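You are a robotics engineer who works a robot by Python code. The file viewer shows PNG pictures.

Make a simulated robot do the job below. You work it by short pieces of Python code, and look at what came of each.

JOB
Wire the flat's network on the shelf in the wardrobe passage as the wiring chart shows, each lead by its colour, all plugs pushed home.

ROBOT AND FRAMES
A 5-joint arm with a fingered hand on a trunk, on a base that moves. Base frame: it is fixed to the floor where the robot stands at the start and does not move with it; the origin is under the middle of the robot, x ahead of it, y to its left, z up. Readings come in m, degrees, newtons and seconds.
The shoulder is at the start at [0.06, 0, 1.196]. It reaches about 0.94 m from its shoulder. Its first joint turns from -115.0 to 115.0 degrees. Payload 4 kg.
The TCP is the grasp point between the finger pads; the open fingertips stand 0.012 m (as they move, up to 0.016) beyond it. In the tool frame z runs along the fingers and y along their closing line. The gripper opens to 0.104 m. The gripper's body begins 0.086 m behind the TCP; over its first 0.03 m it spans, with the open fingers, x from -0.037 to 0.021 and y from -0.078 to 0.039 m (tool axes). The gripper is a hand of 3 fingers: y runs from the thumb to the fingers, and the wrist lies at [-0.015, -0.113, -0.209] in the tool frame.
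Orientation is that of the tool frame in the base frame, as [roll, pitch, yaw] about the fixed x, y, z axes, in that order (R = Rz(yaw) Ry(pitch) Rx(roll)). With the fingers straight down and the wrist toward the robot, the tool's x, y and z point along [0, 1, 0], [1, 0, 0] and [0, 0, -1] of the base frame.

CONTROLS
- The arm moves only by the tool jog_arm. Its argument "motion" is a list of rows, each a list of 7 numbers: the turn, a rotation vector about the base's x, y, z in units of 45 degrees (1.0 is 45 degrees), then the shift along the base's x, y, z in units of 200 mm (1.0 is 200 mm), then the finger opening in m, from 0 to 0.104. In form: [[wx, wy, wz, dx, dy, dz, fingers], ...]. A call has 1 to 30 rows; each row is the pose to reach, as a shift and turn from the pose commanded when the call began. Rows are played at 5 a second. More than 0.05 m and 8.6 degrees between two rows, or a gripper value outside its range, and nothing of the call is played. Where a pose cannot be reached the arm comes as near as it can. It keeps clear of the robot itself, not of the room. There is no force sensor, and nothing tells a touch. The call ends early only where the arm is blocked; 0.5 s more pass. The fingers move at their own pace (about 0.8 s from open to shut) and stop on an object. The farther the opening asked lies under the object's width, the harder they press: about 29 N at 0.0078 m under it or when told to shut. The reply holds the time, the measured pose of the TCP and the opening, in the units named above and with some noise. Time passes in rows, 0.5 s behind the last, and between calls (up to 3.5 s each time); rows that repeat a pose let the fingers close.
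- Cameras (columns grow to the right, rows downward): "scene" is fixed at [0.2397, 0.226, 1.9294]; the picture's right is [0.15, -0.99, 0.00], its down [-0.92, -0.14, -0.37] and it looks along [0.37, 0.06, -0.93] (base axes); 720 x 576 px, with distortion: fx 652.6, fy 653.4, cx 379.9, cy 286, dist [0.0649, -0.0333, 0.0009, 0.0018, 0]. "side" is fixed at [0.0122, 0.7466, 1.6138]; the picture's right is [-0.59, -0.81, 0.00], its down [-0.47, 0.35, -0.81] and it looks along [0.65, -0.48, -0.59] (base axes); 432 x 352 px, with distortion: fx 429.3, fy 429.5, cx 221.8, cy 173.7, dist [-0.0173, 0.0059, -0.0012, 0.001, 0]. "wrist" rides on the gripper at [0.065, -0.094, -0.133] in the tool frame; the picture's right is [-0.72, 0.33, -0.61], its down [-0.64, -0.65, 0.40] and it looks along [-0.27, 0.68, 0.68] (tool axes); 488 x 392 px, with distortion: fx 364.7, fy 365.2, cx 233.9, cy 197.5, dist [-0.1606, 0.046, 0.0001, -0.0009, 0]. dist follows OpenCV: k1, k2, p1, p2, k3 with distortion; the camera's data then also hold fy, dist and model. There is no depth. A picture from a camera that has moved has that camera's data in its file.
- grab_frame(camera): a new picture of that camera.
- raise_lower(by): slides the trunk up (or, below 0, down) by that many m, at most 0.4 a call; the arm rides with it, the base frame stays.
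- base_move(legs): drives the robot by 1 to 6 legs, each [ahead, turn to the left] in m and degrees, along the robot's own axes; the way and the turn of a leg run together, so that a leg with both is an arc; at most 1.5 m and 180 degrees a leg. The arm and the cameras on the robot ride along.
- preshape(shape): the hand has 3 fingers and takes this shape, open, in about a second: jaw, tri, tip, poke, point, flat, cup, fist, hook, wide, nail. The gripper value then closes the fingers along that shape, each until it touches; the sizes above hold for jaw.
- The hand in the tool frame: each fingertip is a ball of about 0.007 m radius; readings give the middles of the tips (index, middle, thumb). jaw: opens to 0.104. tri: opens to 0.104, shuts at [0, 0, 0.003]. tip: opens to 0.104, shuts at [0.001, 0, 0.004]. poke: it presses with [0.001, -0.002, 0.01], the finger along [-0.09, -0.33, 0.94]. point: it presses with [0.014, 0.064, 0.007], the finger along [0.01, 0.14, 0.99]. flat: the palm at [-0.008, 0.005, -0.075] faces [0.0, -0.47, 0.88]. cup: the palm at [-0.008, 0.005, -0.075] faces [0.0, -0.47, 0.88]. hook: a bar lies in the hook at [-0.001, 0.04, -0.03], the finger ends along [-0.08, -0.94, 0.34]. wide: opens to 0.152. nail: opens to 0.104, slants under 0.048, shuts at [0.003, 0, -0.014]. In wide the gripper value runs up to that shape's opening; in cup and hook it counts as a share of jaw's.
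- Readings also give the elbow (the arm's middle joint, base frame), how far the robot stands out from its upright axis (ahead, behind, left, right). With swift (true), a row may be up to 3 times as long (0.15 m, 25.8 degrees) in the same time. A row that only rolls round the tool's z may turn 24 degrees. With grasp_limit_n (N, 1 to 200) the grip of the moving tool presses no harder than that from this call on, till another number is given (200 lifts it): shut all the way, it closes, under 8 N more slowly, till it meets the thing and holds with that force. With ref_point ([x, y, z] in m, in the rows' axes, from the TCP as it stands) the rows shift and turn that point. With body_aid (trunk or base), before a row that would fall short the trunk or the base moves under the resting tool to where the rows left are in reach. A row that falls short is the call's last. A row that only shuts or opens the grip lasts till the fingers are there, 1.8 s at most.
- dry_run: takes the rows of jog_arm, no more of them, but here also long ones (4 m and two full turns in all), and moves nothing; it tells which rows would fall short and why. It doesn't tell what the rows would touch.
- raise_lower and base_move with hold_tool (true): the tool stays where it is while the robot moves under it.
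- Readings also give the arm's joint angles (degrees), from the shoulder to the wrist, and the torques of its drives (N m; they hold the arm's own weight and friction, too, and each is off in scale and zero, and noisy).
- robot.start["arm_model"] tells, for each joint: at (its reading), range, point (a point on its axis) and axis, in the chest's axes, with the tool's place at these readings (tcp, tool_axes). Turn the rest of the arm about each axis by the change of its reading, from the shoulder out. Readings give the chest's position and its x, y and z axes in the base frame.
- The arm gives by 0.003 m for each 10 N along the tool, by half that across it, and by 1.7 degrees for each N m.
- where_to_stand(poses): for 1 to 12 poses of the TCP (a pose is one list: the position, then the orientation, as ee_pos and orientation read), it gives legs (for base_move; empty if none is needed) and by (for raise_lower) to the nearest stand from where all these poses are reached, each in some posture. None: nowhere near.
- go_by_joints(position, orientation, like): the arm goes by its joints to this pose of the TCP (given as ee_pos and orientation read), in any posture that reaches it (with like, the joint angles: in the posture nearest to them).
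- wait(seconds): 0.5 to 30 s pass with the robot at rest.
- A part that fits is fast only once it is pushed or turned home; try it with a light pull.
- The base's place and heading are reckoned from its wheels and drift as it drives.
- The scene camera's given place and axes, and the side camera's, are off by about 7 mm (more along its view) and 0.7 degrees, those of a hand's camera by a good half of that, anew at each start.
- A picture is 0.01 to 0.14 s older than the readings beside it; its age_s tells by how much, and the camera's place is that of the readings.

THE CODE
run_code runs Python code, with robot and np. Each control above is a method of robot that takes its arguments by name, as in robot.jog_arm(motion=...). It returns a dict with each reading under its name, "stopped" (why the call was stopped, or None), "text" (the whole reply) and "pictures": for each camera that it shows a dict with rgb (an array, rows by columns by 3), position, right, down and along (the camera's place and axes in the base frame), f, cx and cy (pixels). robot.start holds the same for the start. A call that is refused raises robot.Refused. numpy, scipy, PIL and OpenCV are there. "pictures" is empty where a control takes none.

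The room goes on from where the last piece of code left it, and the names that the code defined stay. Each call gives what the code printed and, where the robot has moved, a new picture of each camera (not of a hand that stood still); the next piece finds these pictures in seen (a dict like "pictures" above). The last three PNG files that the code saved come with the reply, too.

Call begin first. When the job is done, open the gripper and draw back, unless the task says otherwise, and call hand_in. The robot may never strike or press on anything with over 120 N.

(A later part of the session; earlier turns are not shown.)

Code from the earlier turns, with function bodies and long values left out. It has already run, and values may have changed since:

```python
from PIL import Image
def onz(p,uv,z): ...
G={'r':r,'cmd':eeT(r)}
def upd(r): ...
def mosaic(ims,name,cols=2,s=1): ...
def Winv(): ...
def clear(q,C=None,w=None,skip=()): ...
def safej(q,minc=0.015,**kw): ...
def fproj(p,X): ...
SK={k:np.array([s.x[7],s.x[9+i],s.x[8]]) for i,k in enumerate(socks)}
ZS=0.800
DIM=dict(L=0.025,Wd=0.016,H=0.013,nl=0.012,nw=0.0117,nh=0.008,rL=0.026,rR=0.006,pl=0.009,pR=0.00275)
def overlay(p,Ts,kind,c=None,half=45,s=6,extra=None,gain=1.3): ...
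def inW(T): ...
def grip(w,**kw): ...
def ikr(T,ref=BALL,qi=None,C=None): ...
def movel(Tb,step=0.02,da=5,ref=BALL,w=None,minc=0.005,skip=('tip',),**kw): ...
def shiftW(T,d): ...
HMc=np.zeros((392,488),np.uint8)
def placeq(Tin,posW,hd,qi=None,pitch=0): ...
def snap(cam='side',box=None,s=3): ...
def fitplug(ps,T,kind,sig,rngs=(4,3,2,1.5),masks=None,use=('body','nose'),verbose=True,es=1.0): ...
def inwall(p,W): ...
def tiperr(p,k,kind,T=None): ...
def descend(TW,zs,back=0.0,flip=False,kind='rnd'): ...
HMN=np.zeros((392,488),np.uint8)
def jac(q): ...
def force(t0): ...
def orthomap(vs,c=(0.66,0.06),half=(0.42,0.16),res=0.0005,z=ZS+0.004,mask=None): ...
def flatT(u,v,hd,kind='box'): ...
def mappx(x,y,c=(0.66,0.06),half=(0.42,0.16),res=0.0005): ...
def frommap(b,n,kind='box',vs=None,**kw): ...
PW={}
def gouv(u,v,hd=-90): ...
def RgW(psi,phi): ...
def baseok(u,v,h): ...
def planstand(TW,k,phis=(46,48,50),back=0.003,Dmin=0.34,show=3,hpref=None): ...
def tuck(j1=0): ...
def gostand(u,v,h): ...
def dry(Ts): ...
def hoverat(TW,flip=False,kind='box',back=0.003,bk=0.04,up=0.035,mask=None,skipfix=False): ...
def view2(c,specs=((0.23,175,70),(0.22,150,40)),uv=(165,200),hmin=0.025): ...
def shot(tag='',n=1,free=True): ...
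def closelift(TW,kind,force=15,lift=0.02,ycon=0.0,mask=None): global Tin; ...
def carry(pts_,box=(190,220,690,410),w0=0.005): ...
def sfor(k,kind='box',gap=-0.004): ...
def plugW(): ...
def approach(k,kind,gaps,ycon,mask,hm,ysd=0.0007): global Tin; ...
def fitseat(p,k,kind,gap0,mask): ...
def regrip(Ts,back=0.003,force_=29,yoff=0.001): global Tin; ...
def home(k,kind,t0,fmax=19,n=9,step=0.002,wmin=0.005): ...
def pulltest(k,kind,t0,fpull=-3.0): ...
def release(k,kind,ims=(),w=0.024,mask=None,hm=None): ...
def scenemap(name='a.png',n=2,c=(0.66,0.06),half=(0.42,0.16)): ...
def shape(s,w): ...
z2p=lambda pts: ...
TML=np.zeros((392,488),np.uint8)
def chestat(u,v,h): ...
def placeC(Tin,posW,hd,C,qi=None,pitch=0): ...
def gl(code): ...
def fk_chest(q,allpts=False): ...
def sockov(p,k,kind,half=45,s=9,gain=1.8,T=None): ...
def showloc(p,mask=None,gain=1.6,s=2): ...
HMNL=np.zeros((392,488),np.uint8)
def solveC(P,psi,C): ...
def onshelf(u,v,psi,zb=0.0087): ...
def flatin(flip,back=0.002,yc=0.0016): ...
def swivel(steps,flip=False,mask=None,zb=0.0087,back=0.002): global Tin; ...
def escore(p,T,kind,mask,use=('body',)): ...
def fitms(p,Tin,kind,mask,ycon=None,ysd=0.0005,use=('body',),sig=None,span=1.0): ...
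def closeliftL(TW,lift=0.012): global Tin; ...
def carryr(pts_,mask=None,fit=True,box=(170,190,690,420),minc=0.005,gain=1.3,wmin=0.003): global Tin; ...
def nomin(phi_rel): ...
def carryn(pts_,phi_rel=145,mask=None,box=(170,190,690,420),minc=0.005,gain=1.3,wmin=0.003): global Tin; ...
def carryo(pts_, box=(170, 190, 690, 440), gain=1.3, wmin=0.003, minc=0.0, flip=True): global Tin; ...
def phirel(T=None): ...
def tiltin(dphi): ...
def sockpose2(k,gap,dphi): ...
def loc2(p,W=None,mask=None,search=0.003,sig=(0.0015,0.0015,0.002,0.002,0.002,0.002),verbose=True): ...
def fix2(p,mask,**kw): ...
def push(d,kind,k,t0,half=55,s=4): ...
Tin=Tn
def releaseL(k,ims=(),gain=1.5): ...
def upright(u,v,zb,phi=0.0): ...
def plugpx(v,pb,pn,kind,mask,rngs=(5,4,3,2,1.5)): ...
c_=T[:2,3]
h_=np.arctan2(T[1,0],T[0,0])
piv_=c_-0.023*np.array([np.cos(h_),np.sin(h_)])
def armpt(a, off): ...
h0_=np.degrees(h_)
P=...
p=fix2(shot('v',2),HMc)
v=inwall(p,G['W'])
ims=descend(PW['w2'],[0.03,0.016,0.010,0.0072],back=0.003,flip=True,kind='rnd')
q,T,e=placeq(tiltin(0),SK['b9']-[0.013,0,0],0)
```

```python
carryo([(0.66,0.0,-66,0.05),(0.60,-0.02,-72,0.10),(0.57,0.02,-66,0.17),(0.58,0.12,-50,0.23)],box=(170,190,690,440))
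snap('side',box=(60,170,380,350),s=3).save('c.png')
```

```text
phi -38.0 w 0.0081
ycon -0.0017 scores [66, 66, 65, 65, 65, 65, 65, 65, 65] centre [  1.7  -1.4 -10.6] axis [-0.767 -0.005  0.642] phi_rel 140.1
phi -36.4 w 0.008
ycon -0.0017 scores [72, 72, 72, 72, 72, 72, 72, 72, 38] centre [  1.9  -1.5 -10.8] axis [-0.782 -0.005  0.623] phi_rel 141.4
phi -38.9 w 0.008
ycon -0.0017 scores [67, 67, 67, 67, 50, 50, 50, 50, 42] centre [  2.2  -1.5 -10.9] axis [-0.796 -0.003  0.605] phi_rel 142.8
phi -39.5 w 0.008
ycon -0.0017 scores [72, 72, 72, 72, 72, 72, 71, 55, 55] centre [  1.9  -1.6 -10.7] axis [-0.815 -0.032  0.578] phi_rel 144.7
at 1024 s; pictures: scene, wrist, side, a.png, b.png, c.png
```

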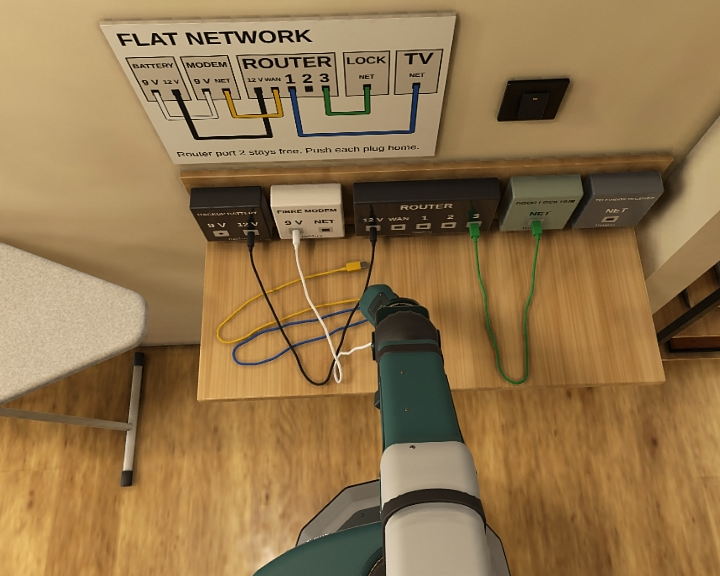

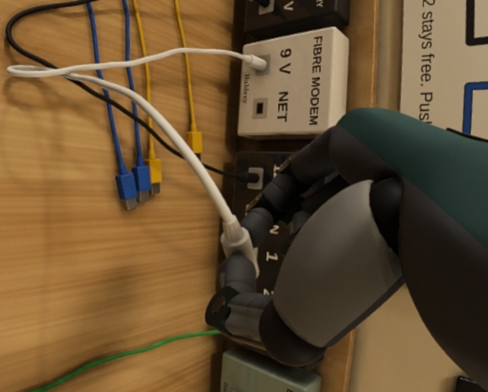

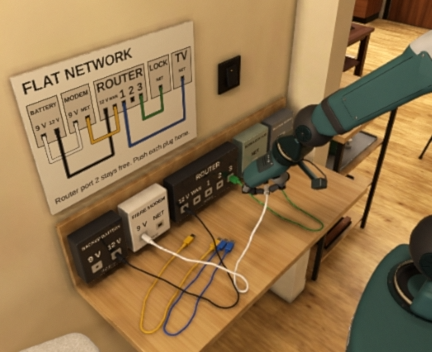

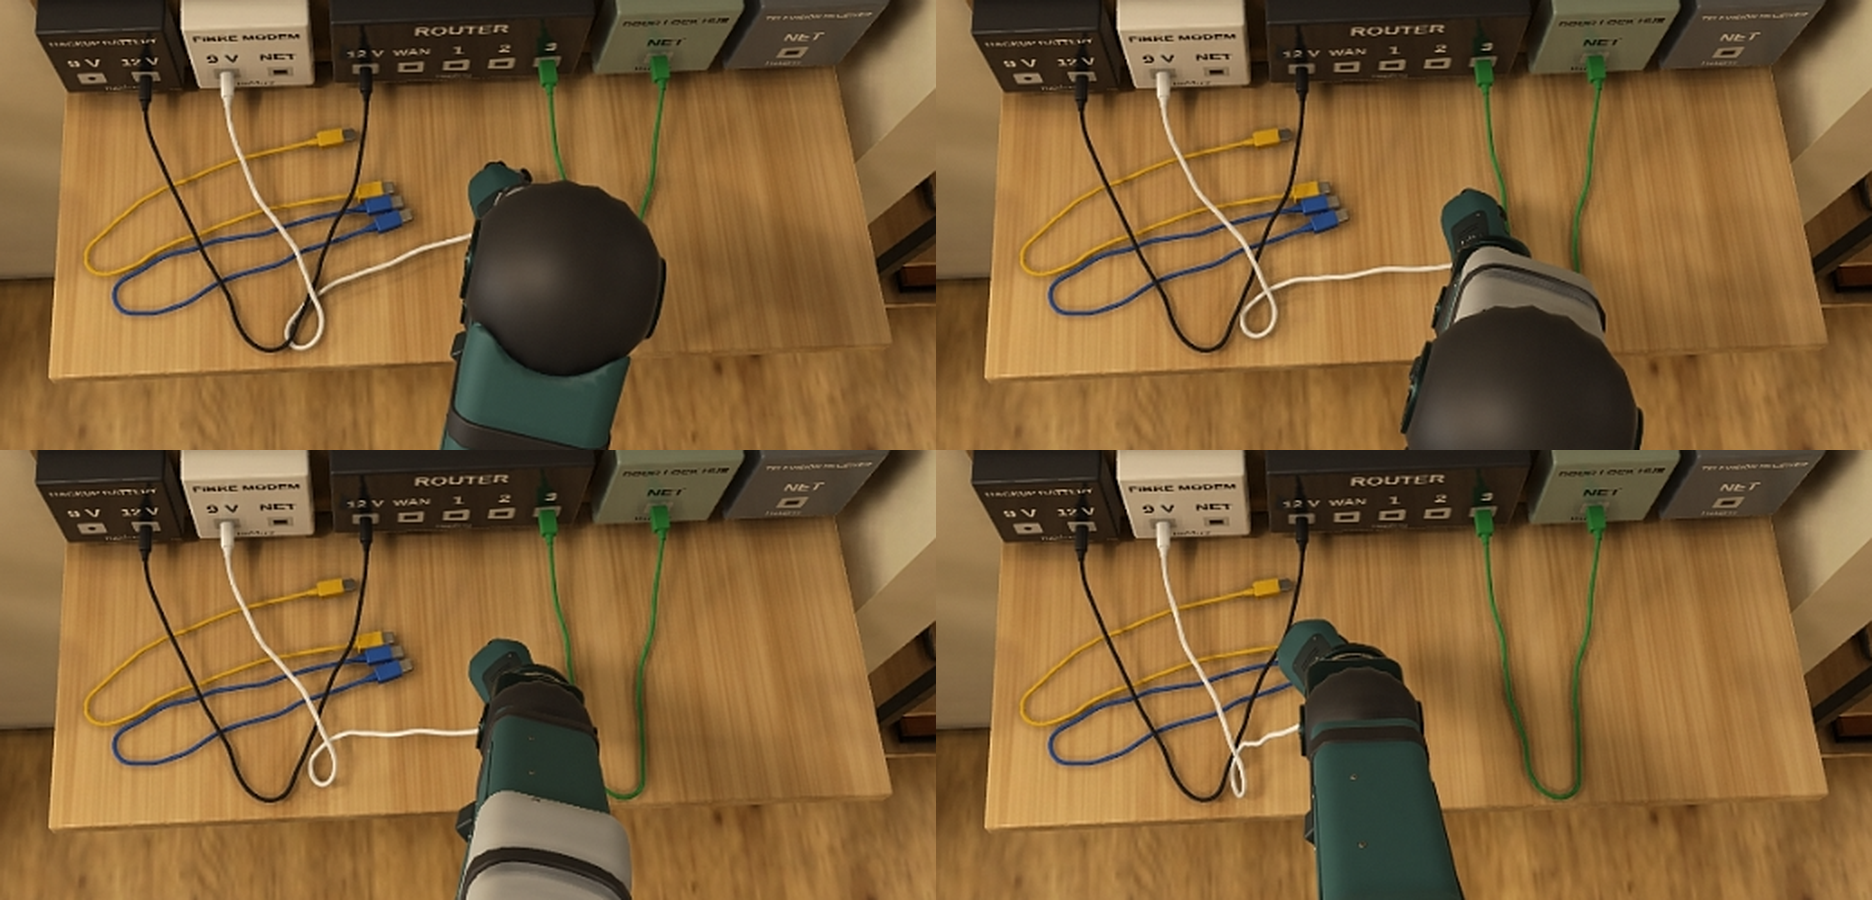

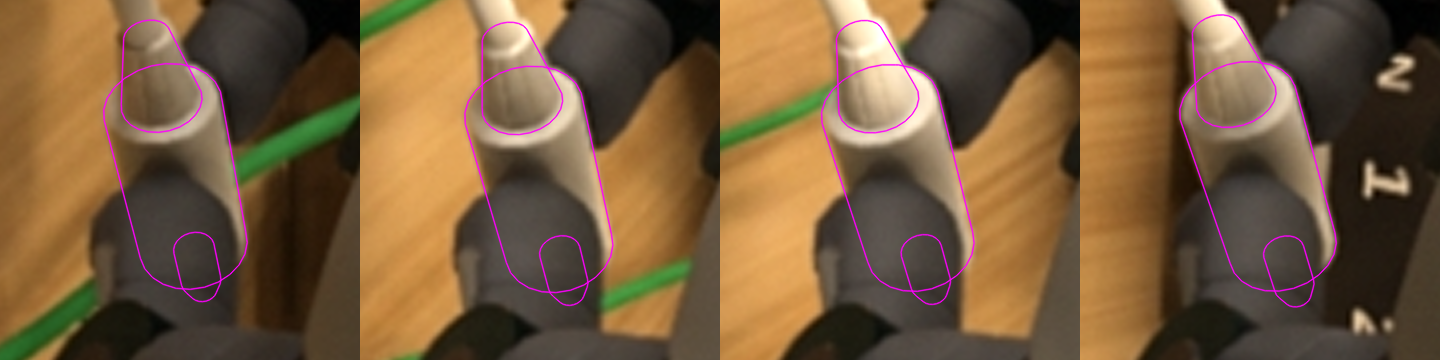

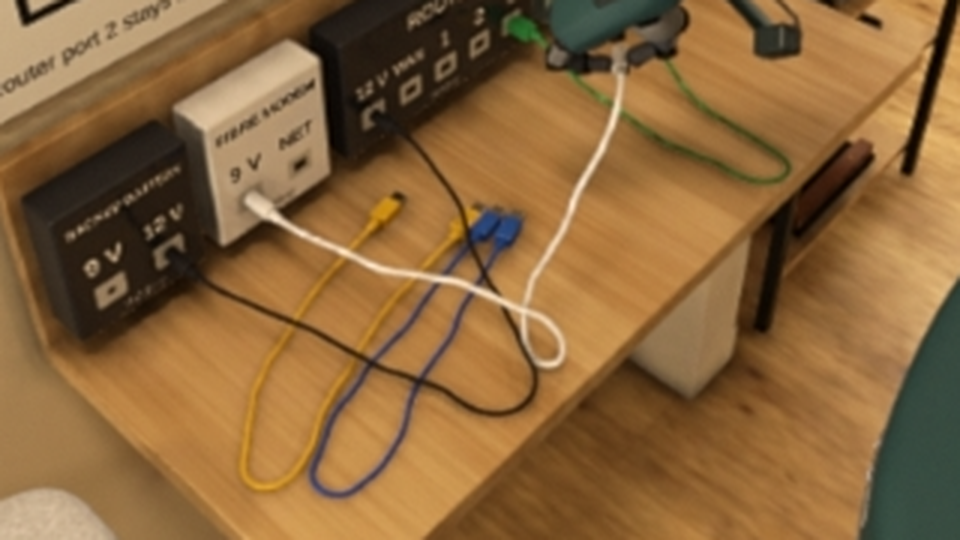

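```python
carryn([((0.61,0.24,1.06),-30),((0.65,0.36,1.04),-10),((0.69,0.43,0.96),5),((0.725,0.435,0.895),5)],142)
snap('side',box=(60,170,380,350),s=3).save('c.png')
```

```text
w 0.008 uvz [0.61 0.24 1.06] rpy [ -5.7  -2.8 -31.5]
ycon -0.0017 scores [71, 70, 70, 70, 48, 48, 48, 48, 47] centre [  1.8  -1.5 -10.5] axis [-0.846 -0.031  0.533] phi_rel 147.8
   distal mm 2.6  axial 2.8
w 0.0076 uvz [0.65 0.36 1.04] rpy [-15.4  -6.  -10.2]
ycon -0.0019 scores [82, 82, 82, 82, 82, 82, 82, 82, 48] centre [  1.9  -1.8 -10.3] axis [-0.879 -0.037  0.475] phi_rel 151.6
   distal mm 2.9  axial 2.7
w 0.0077 uvz [0.69 0.43 0.96] rpy [-25.1  -9.6   7.1]
ycon -0.0017 scores [62, 62, 62, 62, 62, 62, 40, 40, 40] centre [ 1.5 -1.6 -9.8] axis [-0.864 -0.04   0.502] phi_rel 149.8
   distal mm 3.0  axial 3.4
w 0.0077 uvz [0.725 0.435 0.895] rpy [-26.1  -8.1   6.4]
ycon -0.0017 scores [58, 58, 58, 58, 58, 58, 36, 36, 36] centre [ 1.5 -1.5 -9.8] axis [-0.869 -0.04   0.493] phi_rel 150.5
   distal mm 3.1  axial 3.3
at 1038 s; pictures: scene, wrist, side, a.png, b.png, c.png
```

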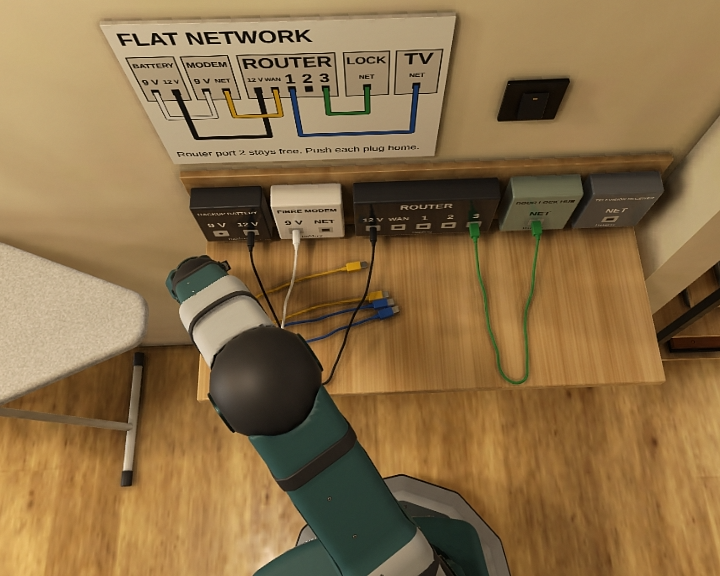

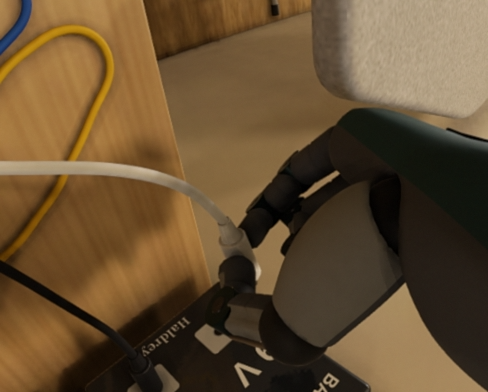

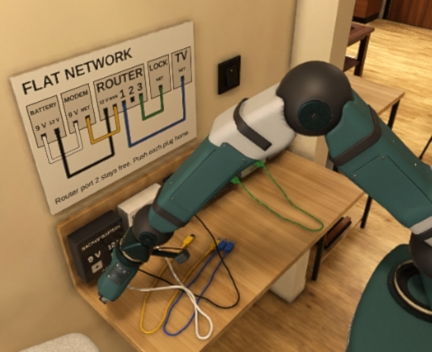

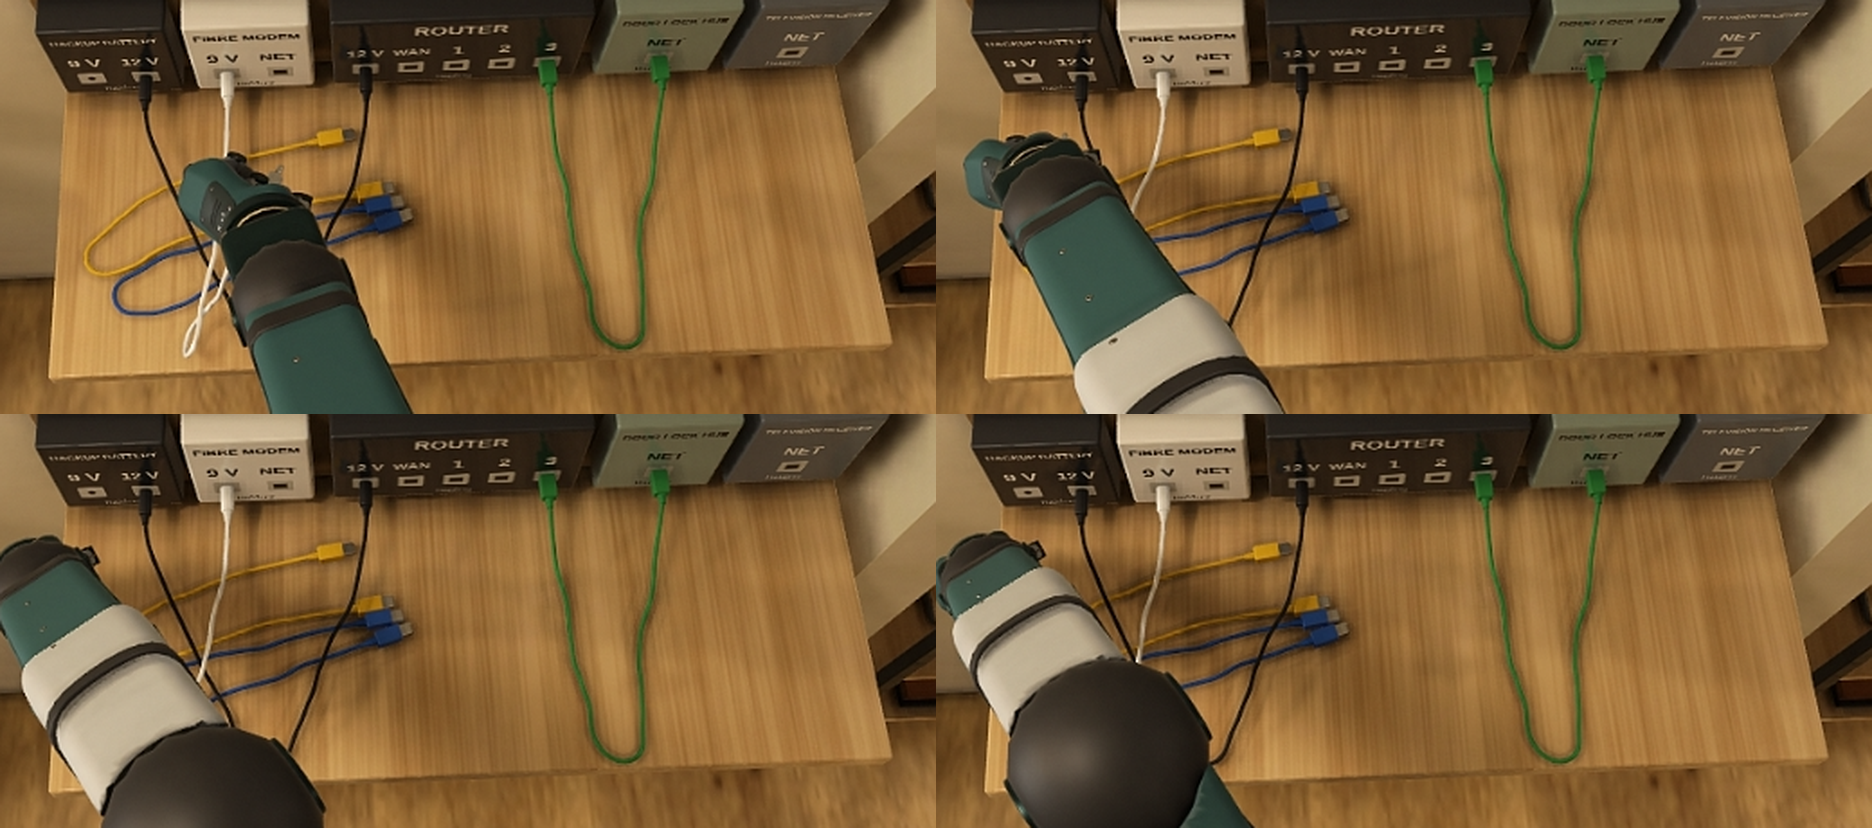

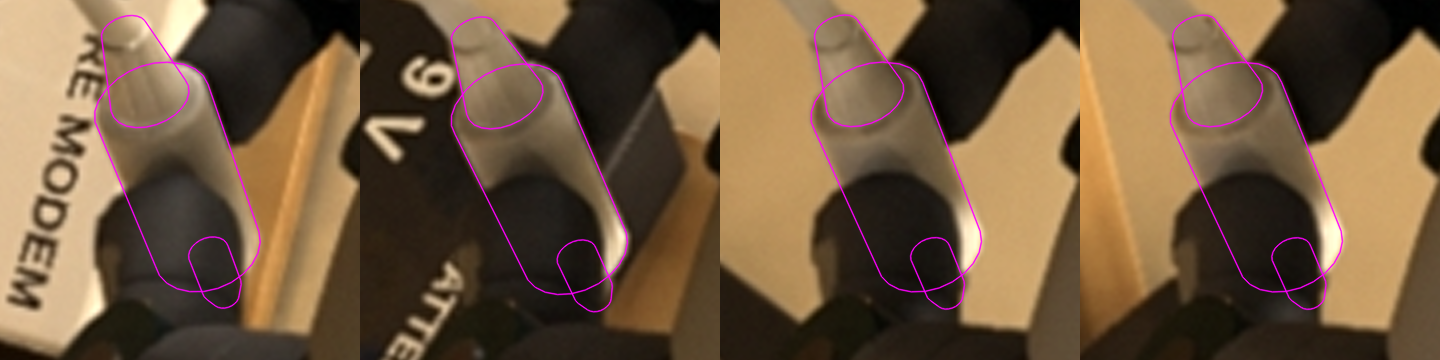

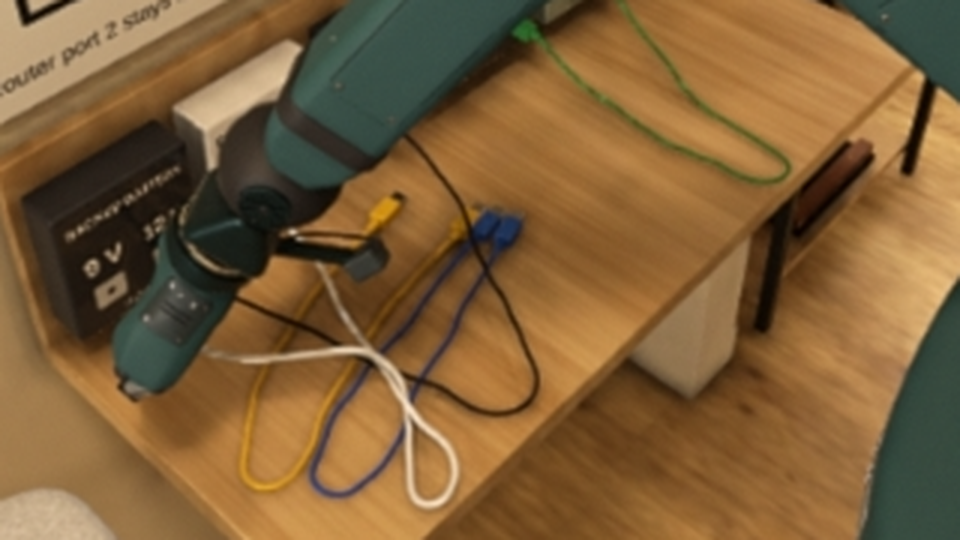

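```python
G['cv']=(250,275);ims=[]
for gap in(0.03,0.015,0.006):
    T=sockpose2('b9',gap,0);movel(T,step=0.008,da=3,minc=0.0);p=fix2(shot('push',3),HMNL)
    Tin=fitms(p,Tin,'rnd',TML,span=0.5,use=('body','nose'));d=tiperr(p,'b9','rnd');print(clear(G['r']['joint angles'],skip=('tip','thumb','finger')))
    ims.append(sockov(p,'b9','rnd',half=55,s=6,gain=1.7))
mosaic([showloc(p,HMNL,gain=1.5),ims[-1]],'a.png',2);t0=list(G['r']['joint torques'])
```

```text
loc2: too few 2
ycon -0.0017 scores [63, 63, 63, 63, 63, 63, 63, 62, 30] centre [ 1.5 -1.8 -9.9] axis [-0.87  -0.044  0.491] phi_rel 150.5
tip-socket mm (u,v,z) [-30.09  -0.28   0.26] rpy [-27.9  -0.2  -0.2]
(0.0454, 'palm-iron')
loc2 n 4 med px 0.01 rot [ 0.01  0.01 -0.01] shift mm [ 0.4 -0.5 -0.3]
ycon -0.0017 scores [79, 79, 78, 78, 78, 78, 78, 78, 40] centre [  1.6  -1.7 -10.1] axis [-0.879 -0.041  0.475] phi_rel 151.6
tip-socket mm (u,v,z) [-15.65   0.93   0.67] rpy [-28.5  -0.9   0.7]
(0.0374, 'palm-boxes')
loc2 n 4 med px 0.14 rot [-0.02  0.02  0.  ] shift mm [ 0.2  0.7 -0.2]
ycon -0.0017 scores [85, 85, 85, 84, 84, 84, 84, 84, 84] centre [  1.6  -1.6 -10. ] axis [-0.878 -0.032  0.478] phi_rel 151.4
tip-socket mm (u,v,z) [-6.1  -0.48 -0.03] rpy [-28.9   0.4   0.4]
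(0.026, 'palm-boxes')
at 1042 s; pictures: scene, wrist, side, a.png
```

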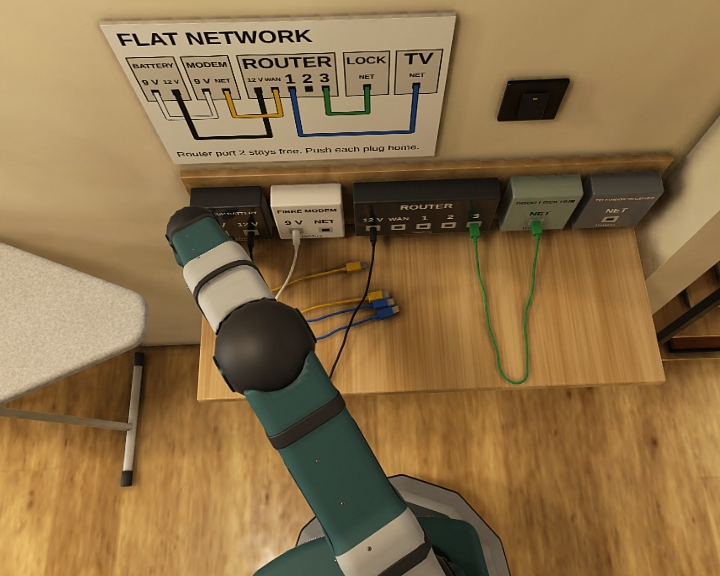

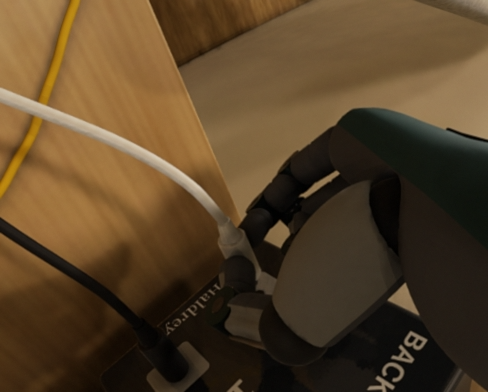

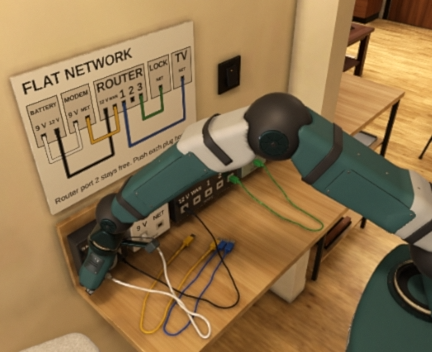

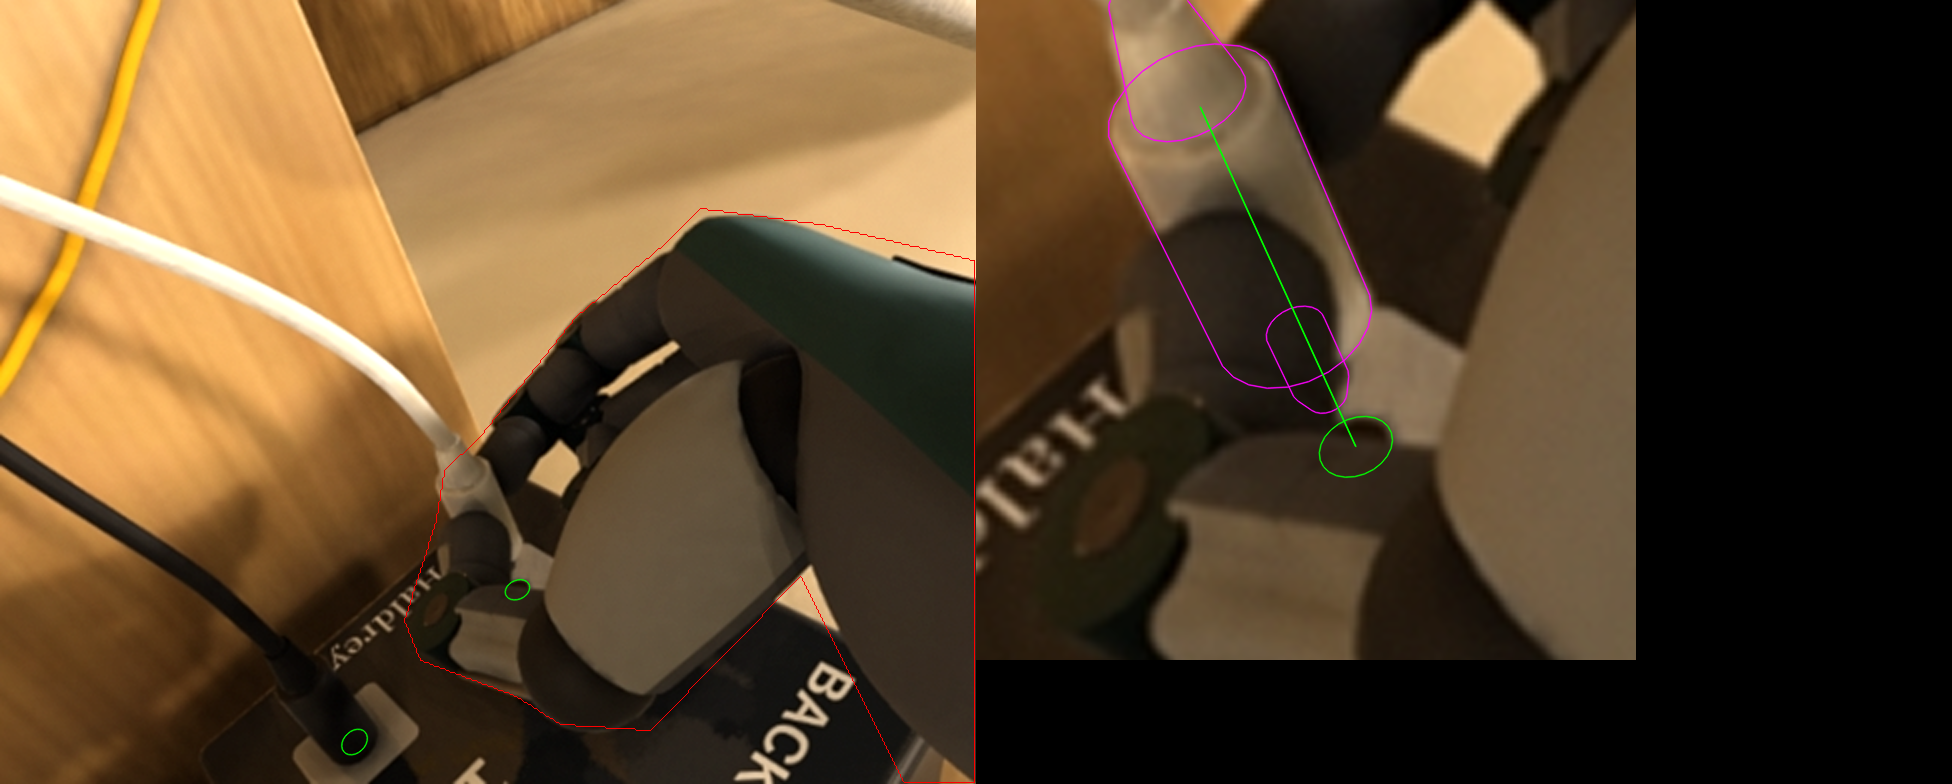

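```python
G['gain']=2.0;G['cv']=(248,270);ims=[]
pp,im=push((0.0045,-d[1]+0.0002,-d[2]+0.0003),'rnd','b9',t0,half=35,s=5);ims.append(im)
for i in range(4):
    pp,im=push((0.0017,0,0),'rnd','b9',t0,half=35,s=5);ims.append(im)
    if G['F'][0]>2.5:break
mosaic(ims,'a.png',5)
Tn=fitms(pp,Tin,'rnd',TML,span=0.5);tiperr(pp,'b9','rnd',Tn)
```

```text
cmd tip [-1.6  0.2  0.3] seen hand tip [-1.7  0.5 -0.4] F [-0.6  0.4  0.6] w 0.0077
cmd tip [0.1 0.2 0.3] seen hand tip [-0.  -0.2  0.1] F [-0.1  0.3 -0.3] w 0.0077
cmd tip [1.8 0.2 0.3] seen hand tip [ 1.5 -0.4  0.2] F [1.1 1.1 0.1] w 0.0077
cmd tip [3.5 0.2 0.3] seen hand tip [ 3.4 -0.5  0.5] F [0.6 0.6 0.3] w 0.0072
cmd tip [5.2 0.2 0.3] seen hand tip [ 4.7 -0.   0.7] F [1.3 1.3 0.2] w 0.0072
ycon -0.0019 scores [70, 70, 70, 70, 69, 69, 69, 69, 69] centre [  3.5  -1.8 -10.1] axis [-0.891 -0.036  0.453] phi_rel 153.1
tip-socket mm (u,v,z) [ 3.07 -0.37  0.66] rpy [-28.9  -1.4   0.9]
at 1048 s; pictures: scene, wrist, side, a.png
```

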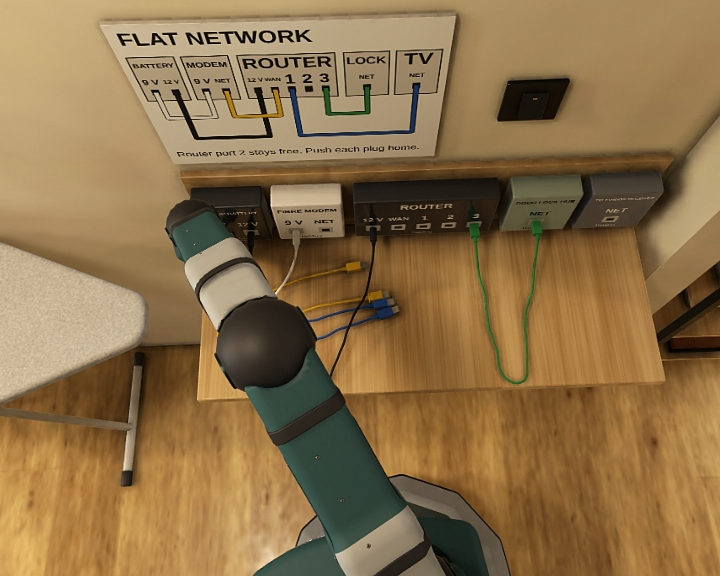

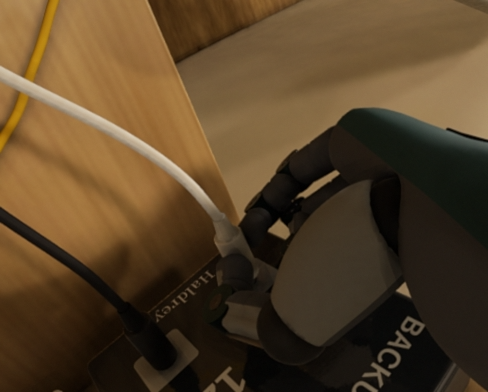

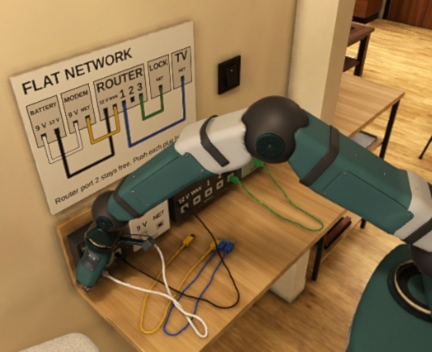

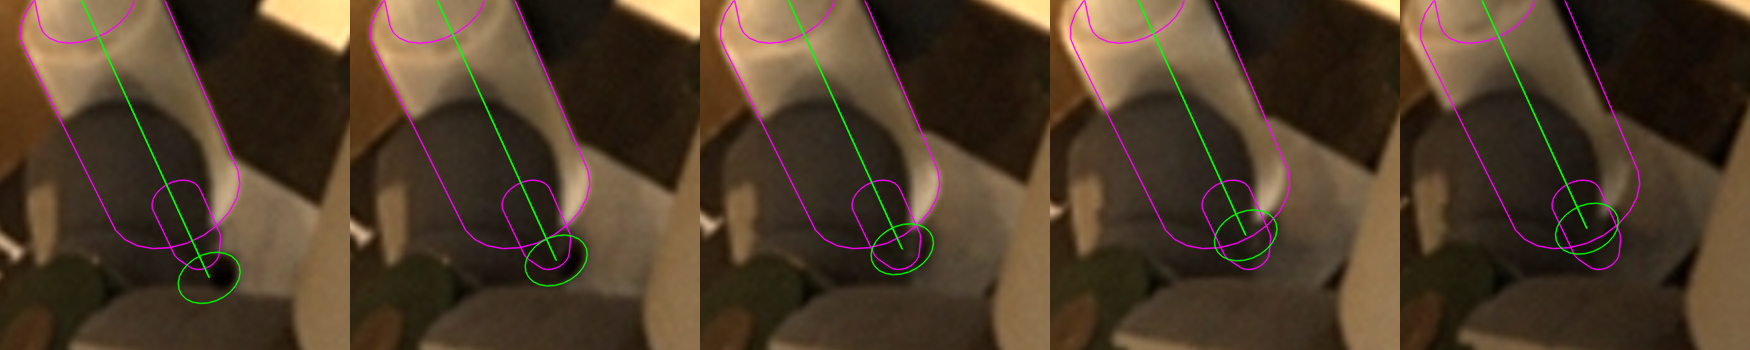

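```python
Tin=Tn;grip(0.0,grasp_limit_n=26);upd(robot.wait(seconds=0.5));print(G['r']['width'],force(t0));G['cv']=(245,262);ims=[]
for dd in[(0.0015,0.0002,0.0003)]+[(0.0018,0,0)]*7:
    pp,im=push(dd,'rnd','b9',t0,half=45,s=4);ims.append(im)
    if G['F'][0]>12.5 or G['r']['width']<0.0012:break
Tn=fitms(pp,Tin,'rnd',TML,span=0.7);tiperr(pp,'b9','rnd',Tn);ims.append(sockov(pp,'b9','rnd',half=45,s=4,gain=1.9,T=Tn));print(G['r']['fingertips'])
mosaic(ims,'a.png',5)
```

```text
0.0064 [2.  0.2 0.7]
cmd tip [ 5.  -0.   0.6] seen hand tip [3.5 0.1 0.4] F [4.  0.4 0.4] w 0.0065
cmd tip [ 6.8 -0.   0.6] seen hand tip [4.4 0.1 0.7] F [ 6.4 -0.1  1.9] w 0.0065
cmd tip [ 8.6 -0.   0.6] seen hand tip [5.3 0.2 0.6] F [ 8.2 -0.3  2. ] w 0.0065
cmd tip [10.4 -0.   0.6] seen hand tip [7.7 0.1 0.5] F [ 6.8 -0.8  2. ] w 0.0065
cmd tip [12.2 -0.   0.6] seen hand tip [ 9.7 -0.   0.4] F [7.2 0.5 1.2] w 0.0065
cmd tip [14.  -0.   0.6] seen hand tip [9.9 0.  0.5] F [10.7 -0.6  1.8] w 0.0065
cmd tip [15.8 -0.   0.7] seen hand tip [10.2  0.1  0.5] F [14.7 -1.5  2.4] w 0.0065
ycon -0.0016 scores [71, 71, 71, 71, 71, 71, 71, 71, 71] centre [ 3.3 -1.6 -9.8] axis [-0.884 -0.045  0.465] phi_rel 152.2
tip-socket mm (u,v,z) [10.46 -0.09  0.09] rpy [-29.2  -0.8  -0. ]
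[[0.0023, 0.0099, -0.0145], [-0.0085, -0.0018, -0.058], [0.0037, -0.0125, -0.0148]]
at 1056 s; pictures: scene, wrist, side, a.png
```

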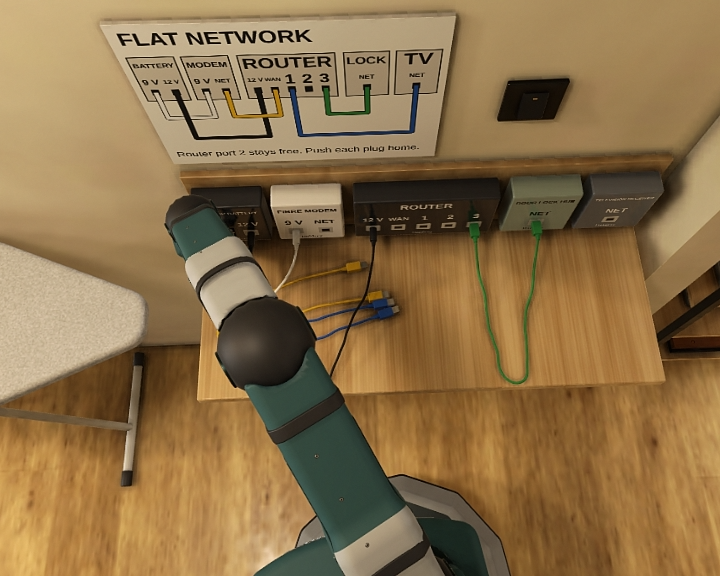

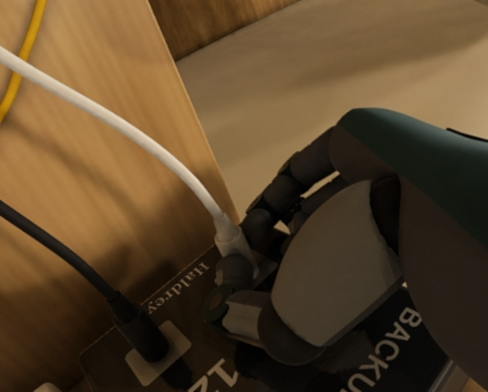

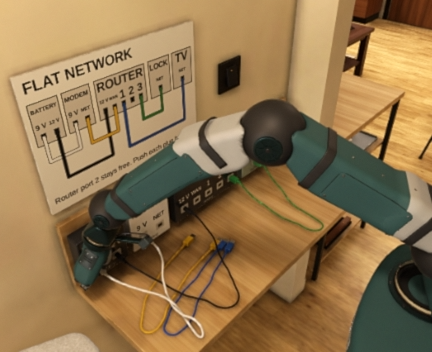

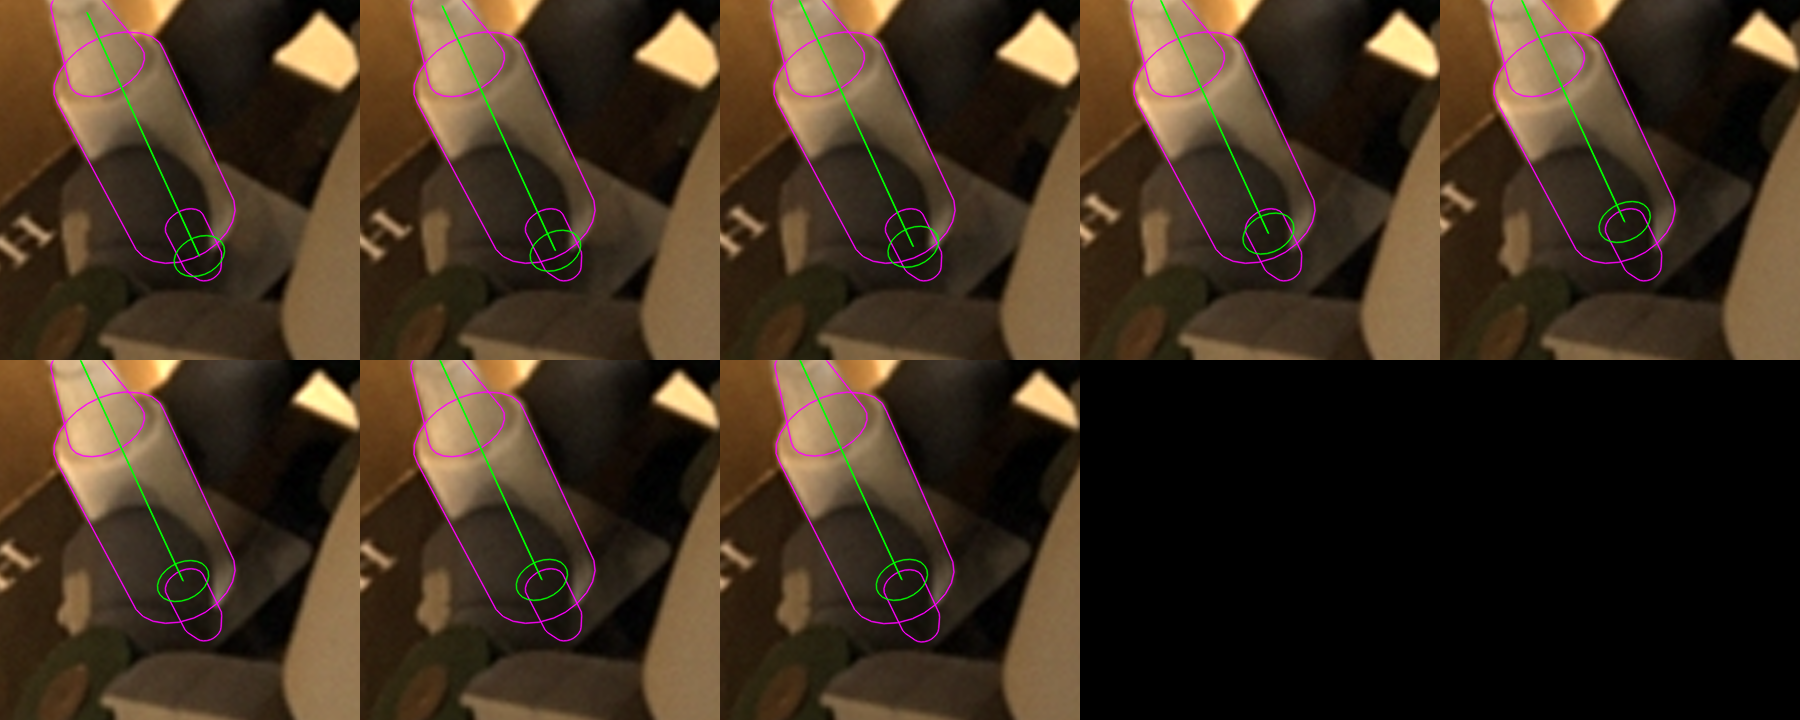

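```python
ims=pulltest('b9','rnd',t0,-2.5);print(force(t0));releaseL('b9',ims)
```

```text
cmd tip [ 9.2 -0.   0.6] seen hand tip [ 9.2 -0.5  0.7] F [1.3 2.  1.1] w 0.0056
cmd tip [ 8.  -0.   0.6] seen hand tip [ 8.5 -1.1  0.8] F [-0.8  3.1  0.3] w 0.0051
cmd tip [6.8 0.  0.6] seen hand tip [ 8.1 -1.1  0.8] F [-2.4  4.3  0.7] w 0.005
cmd tip [5.6 0.  0.6] seen hand tip [ 7.5 -1.4  1. ] F [-3.7  4.8  0.6] w 0.0045
[2.1 3.5 0.9]
loc2 n 15 med px 0.08 rot [ 0.06 -0.01  0.01] shift mm [ 0.   0.2 -0.5]
fit n 61 med px 0.10 d deg [-0.1 -1.   1.5] mm [ 0.4  -0.7  -0.11]
gap mm -0.39 off [-0.4  0.1] rpy [-0.1 -1.   1.5]
at 1065 s; pictures: scene, wrist, side, a.png
```

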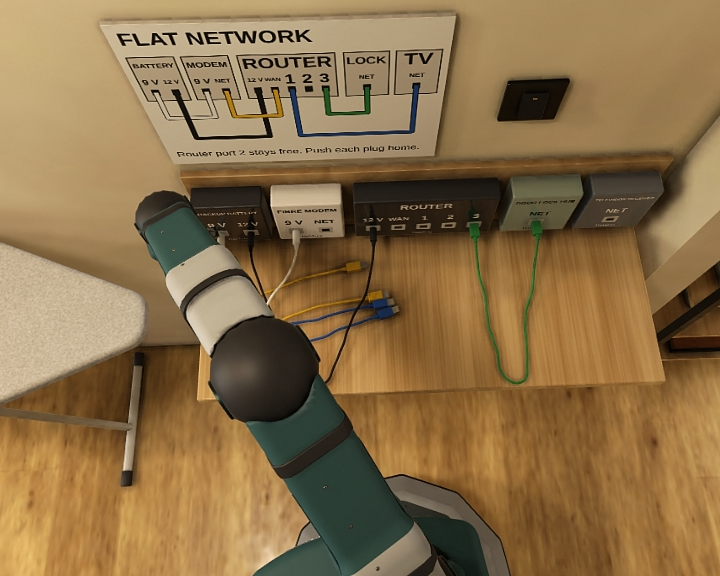

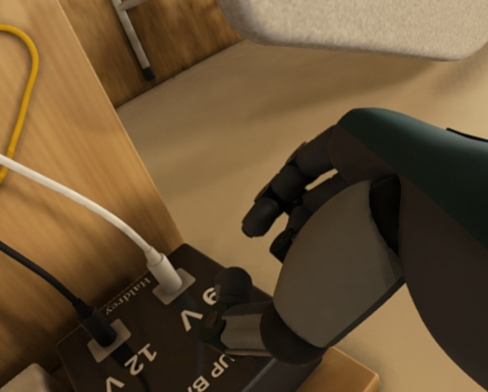

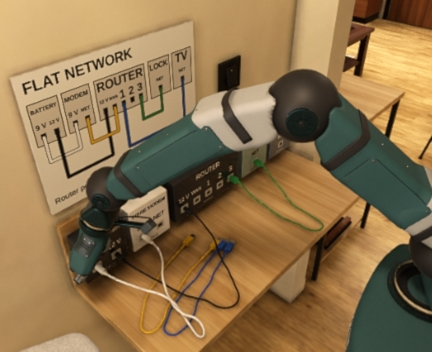

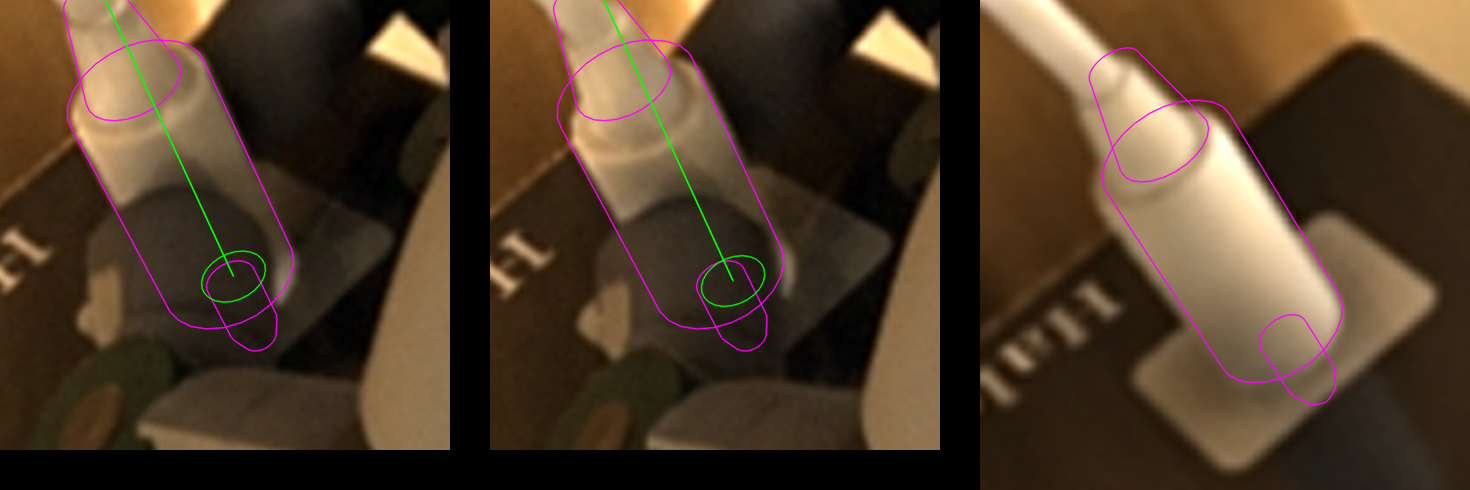

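```python
movel(shiftW(G['cmd'],(-0.07,-0.05,0.07)),minc=0.0);shape('tip',0.026);DIM['rR']=0.0063;tuck(-60);v=scenemap()
```

```text
at 1077 s; pictures: scene, wrist, side, a.png
```

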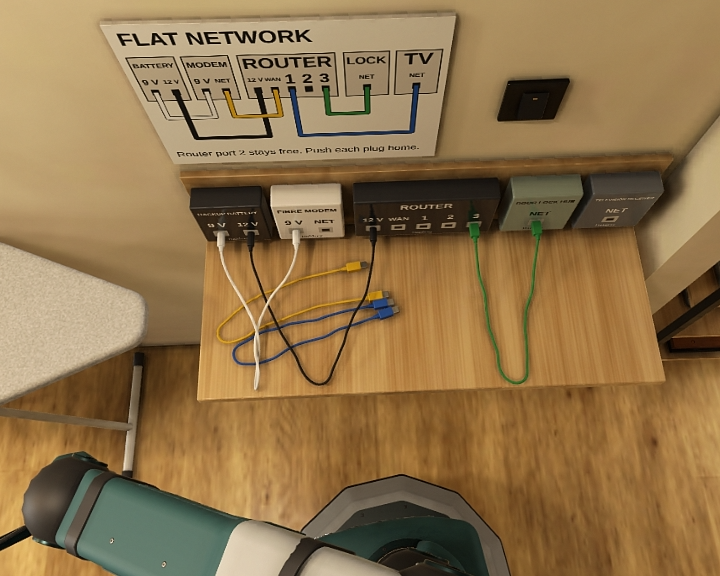

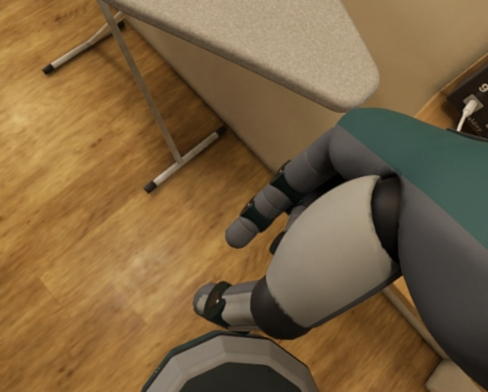

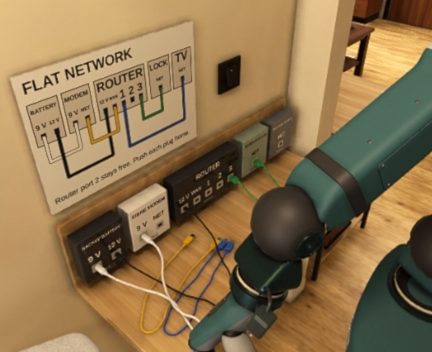

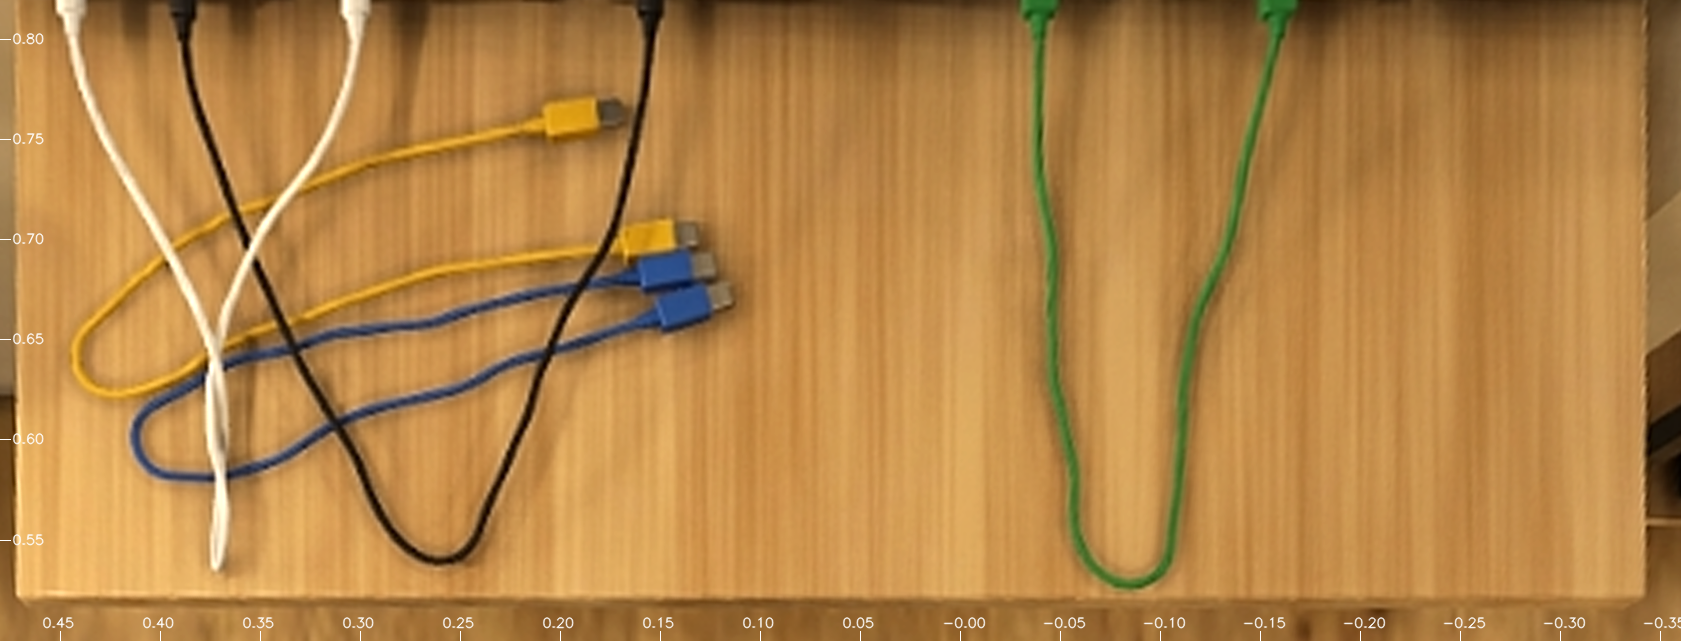

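```python
tuck(5)
T,psi=upright(0.645,0.14,0.10);q,M,_,_=ikr(T);safej(q,0.01);T,psi=upright(0.645,0.14,0.06);movel(T,step=0.012,minc=0.0)
p=fix2(shot('v',2),HMc);v=inwall(p,G['W'])
for k_,(b_,n_) in dict(b2=((683,305),(722,295)),b1=((665,271),(704,265)),y2=((648,238),(686,233))).items():
    T=frommap(b_,n_,'box');PW[k_]=fitplug(v,T,'box',[1e-4,0.005,0.04,0.0015,0.0015,0.0002],masks=[HMc],rngs=(3,2,1.5));print(k_,inW(G['W']@PW[k_]))
Image.fromarray(overlay(v,[PW['b2'],PW['b1'],PW['y2']],'box',c=fproj(v,PW['b1'][:3,3])[0],half=90,s=5,gain=1.4)).save('a.png')
```

```text
loc2 n 20 med px 0.04 rot [-0.04 -0.    0.05] shift mm [-0.5  0.1  0.7]
uvz [0.6675 0.1385 0.8062] rpy [  0.    0.  -75.6]
fit n 27 med px 0.16 d deg [ 0.  -0.   1.7] mm [ 0.25 -2.2  -0.02]
b2 uvz [0.6654 0.1377 0.8062] rpy [ -0.   -0.  -73.9]
uvz [0.6845 0.1475 0.8062] rpy [  0.    0.  -81.3]
fit n 39 med px 0.09 d deg [ 0.  -0.   0.5] mm [ 0.48 -0.49 -0.  ]
b1 uvz [0.6841 0.147  0.8062] rpy [ -0.   -0.  -80.7]
uvz [0.701  0.156  0.8062] rpy [  0.    0.  -82.5]
fit n 59 med px 0.13 d deg [-0.  -0.   1.2] mm [ 0.02 -2.4  -0.04]
y2 uvz [0.6986 0.1557 0.8062] rpy [ -0.   -0.  -81.3]
at 1085 s; pictures: scene, wrist, side, a.png
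```

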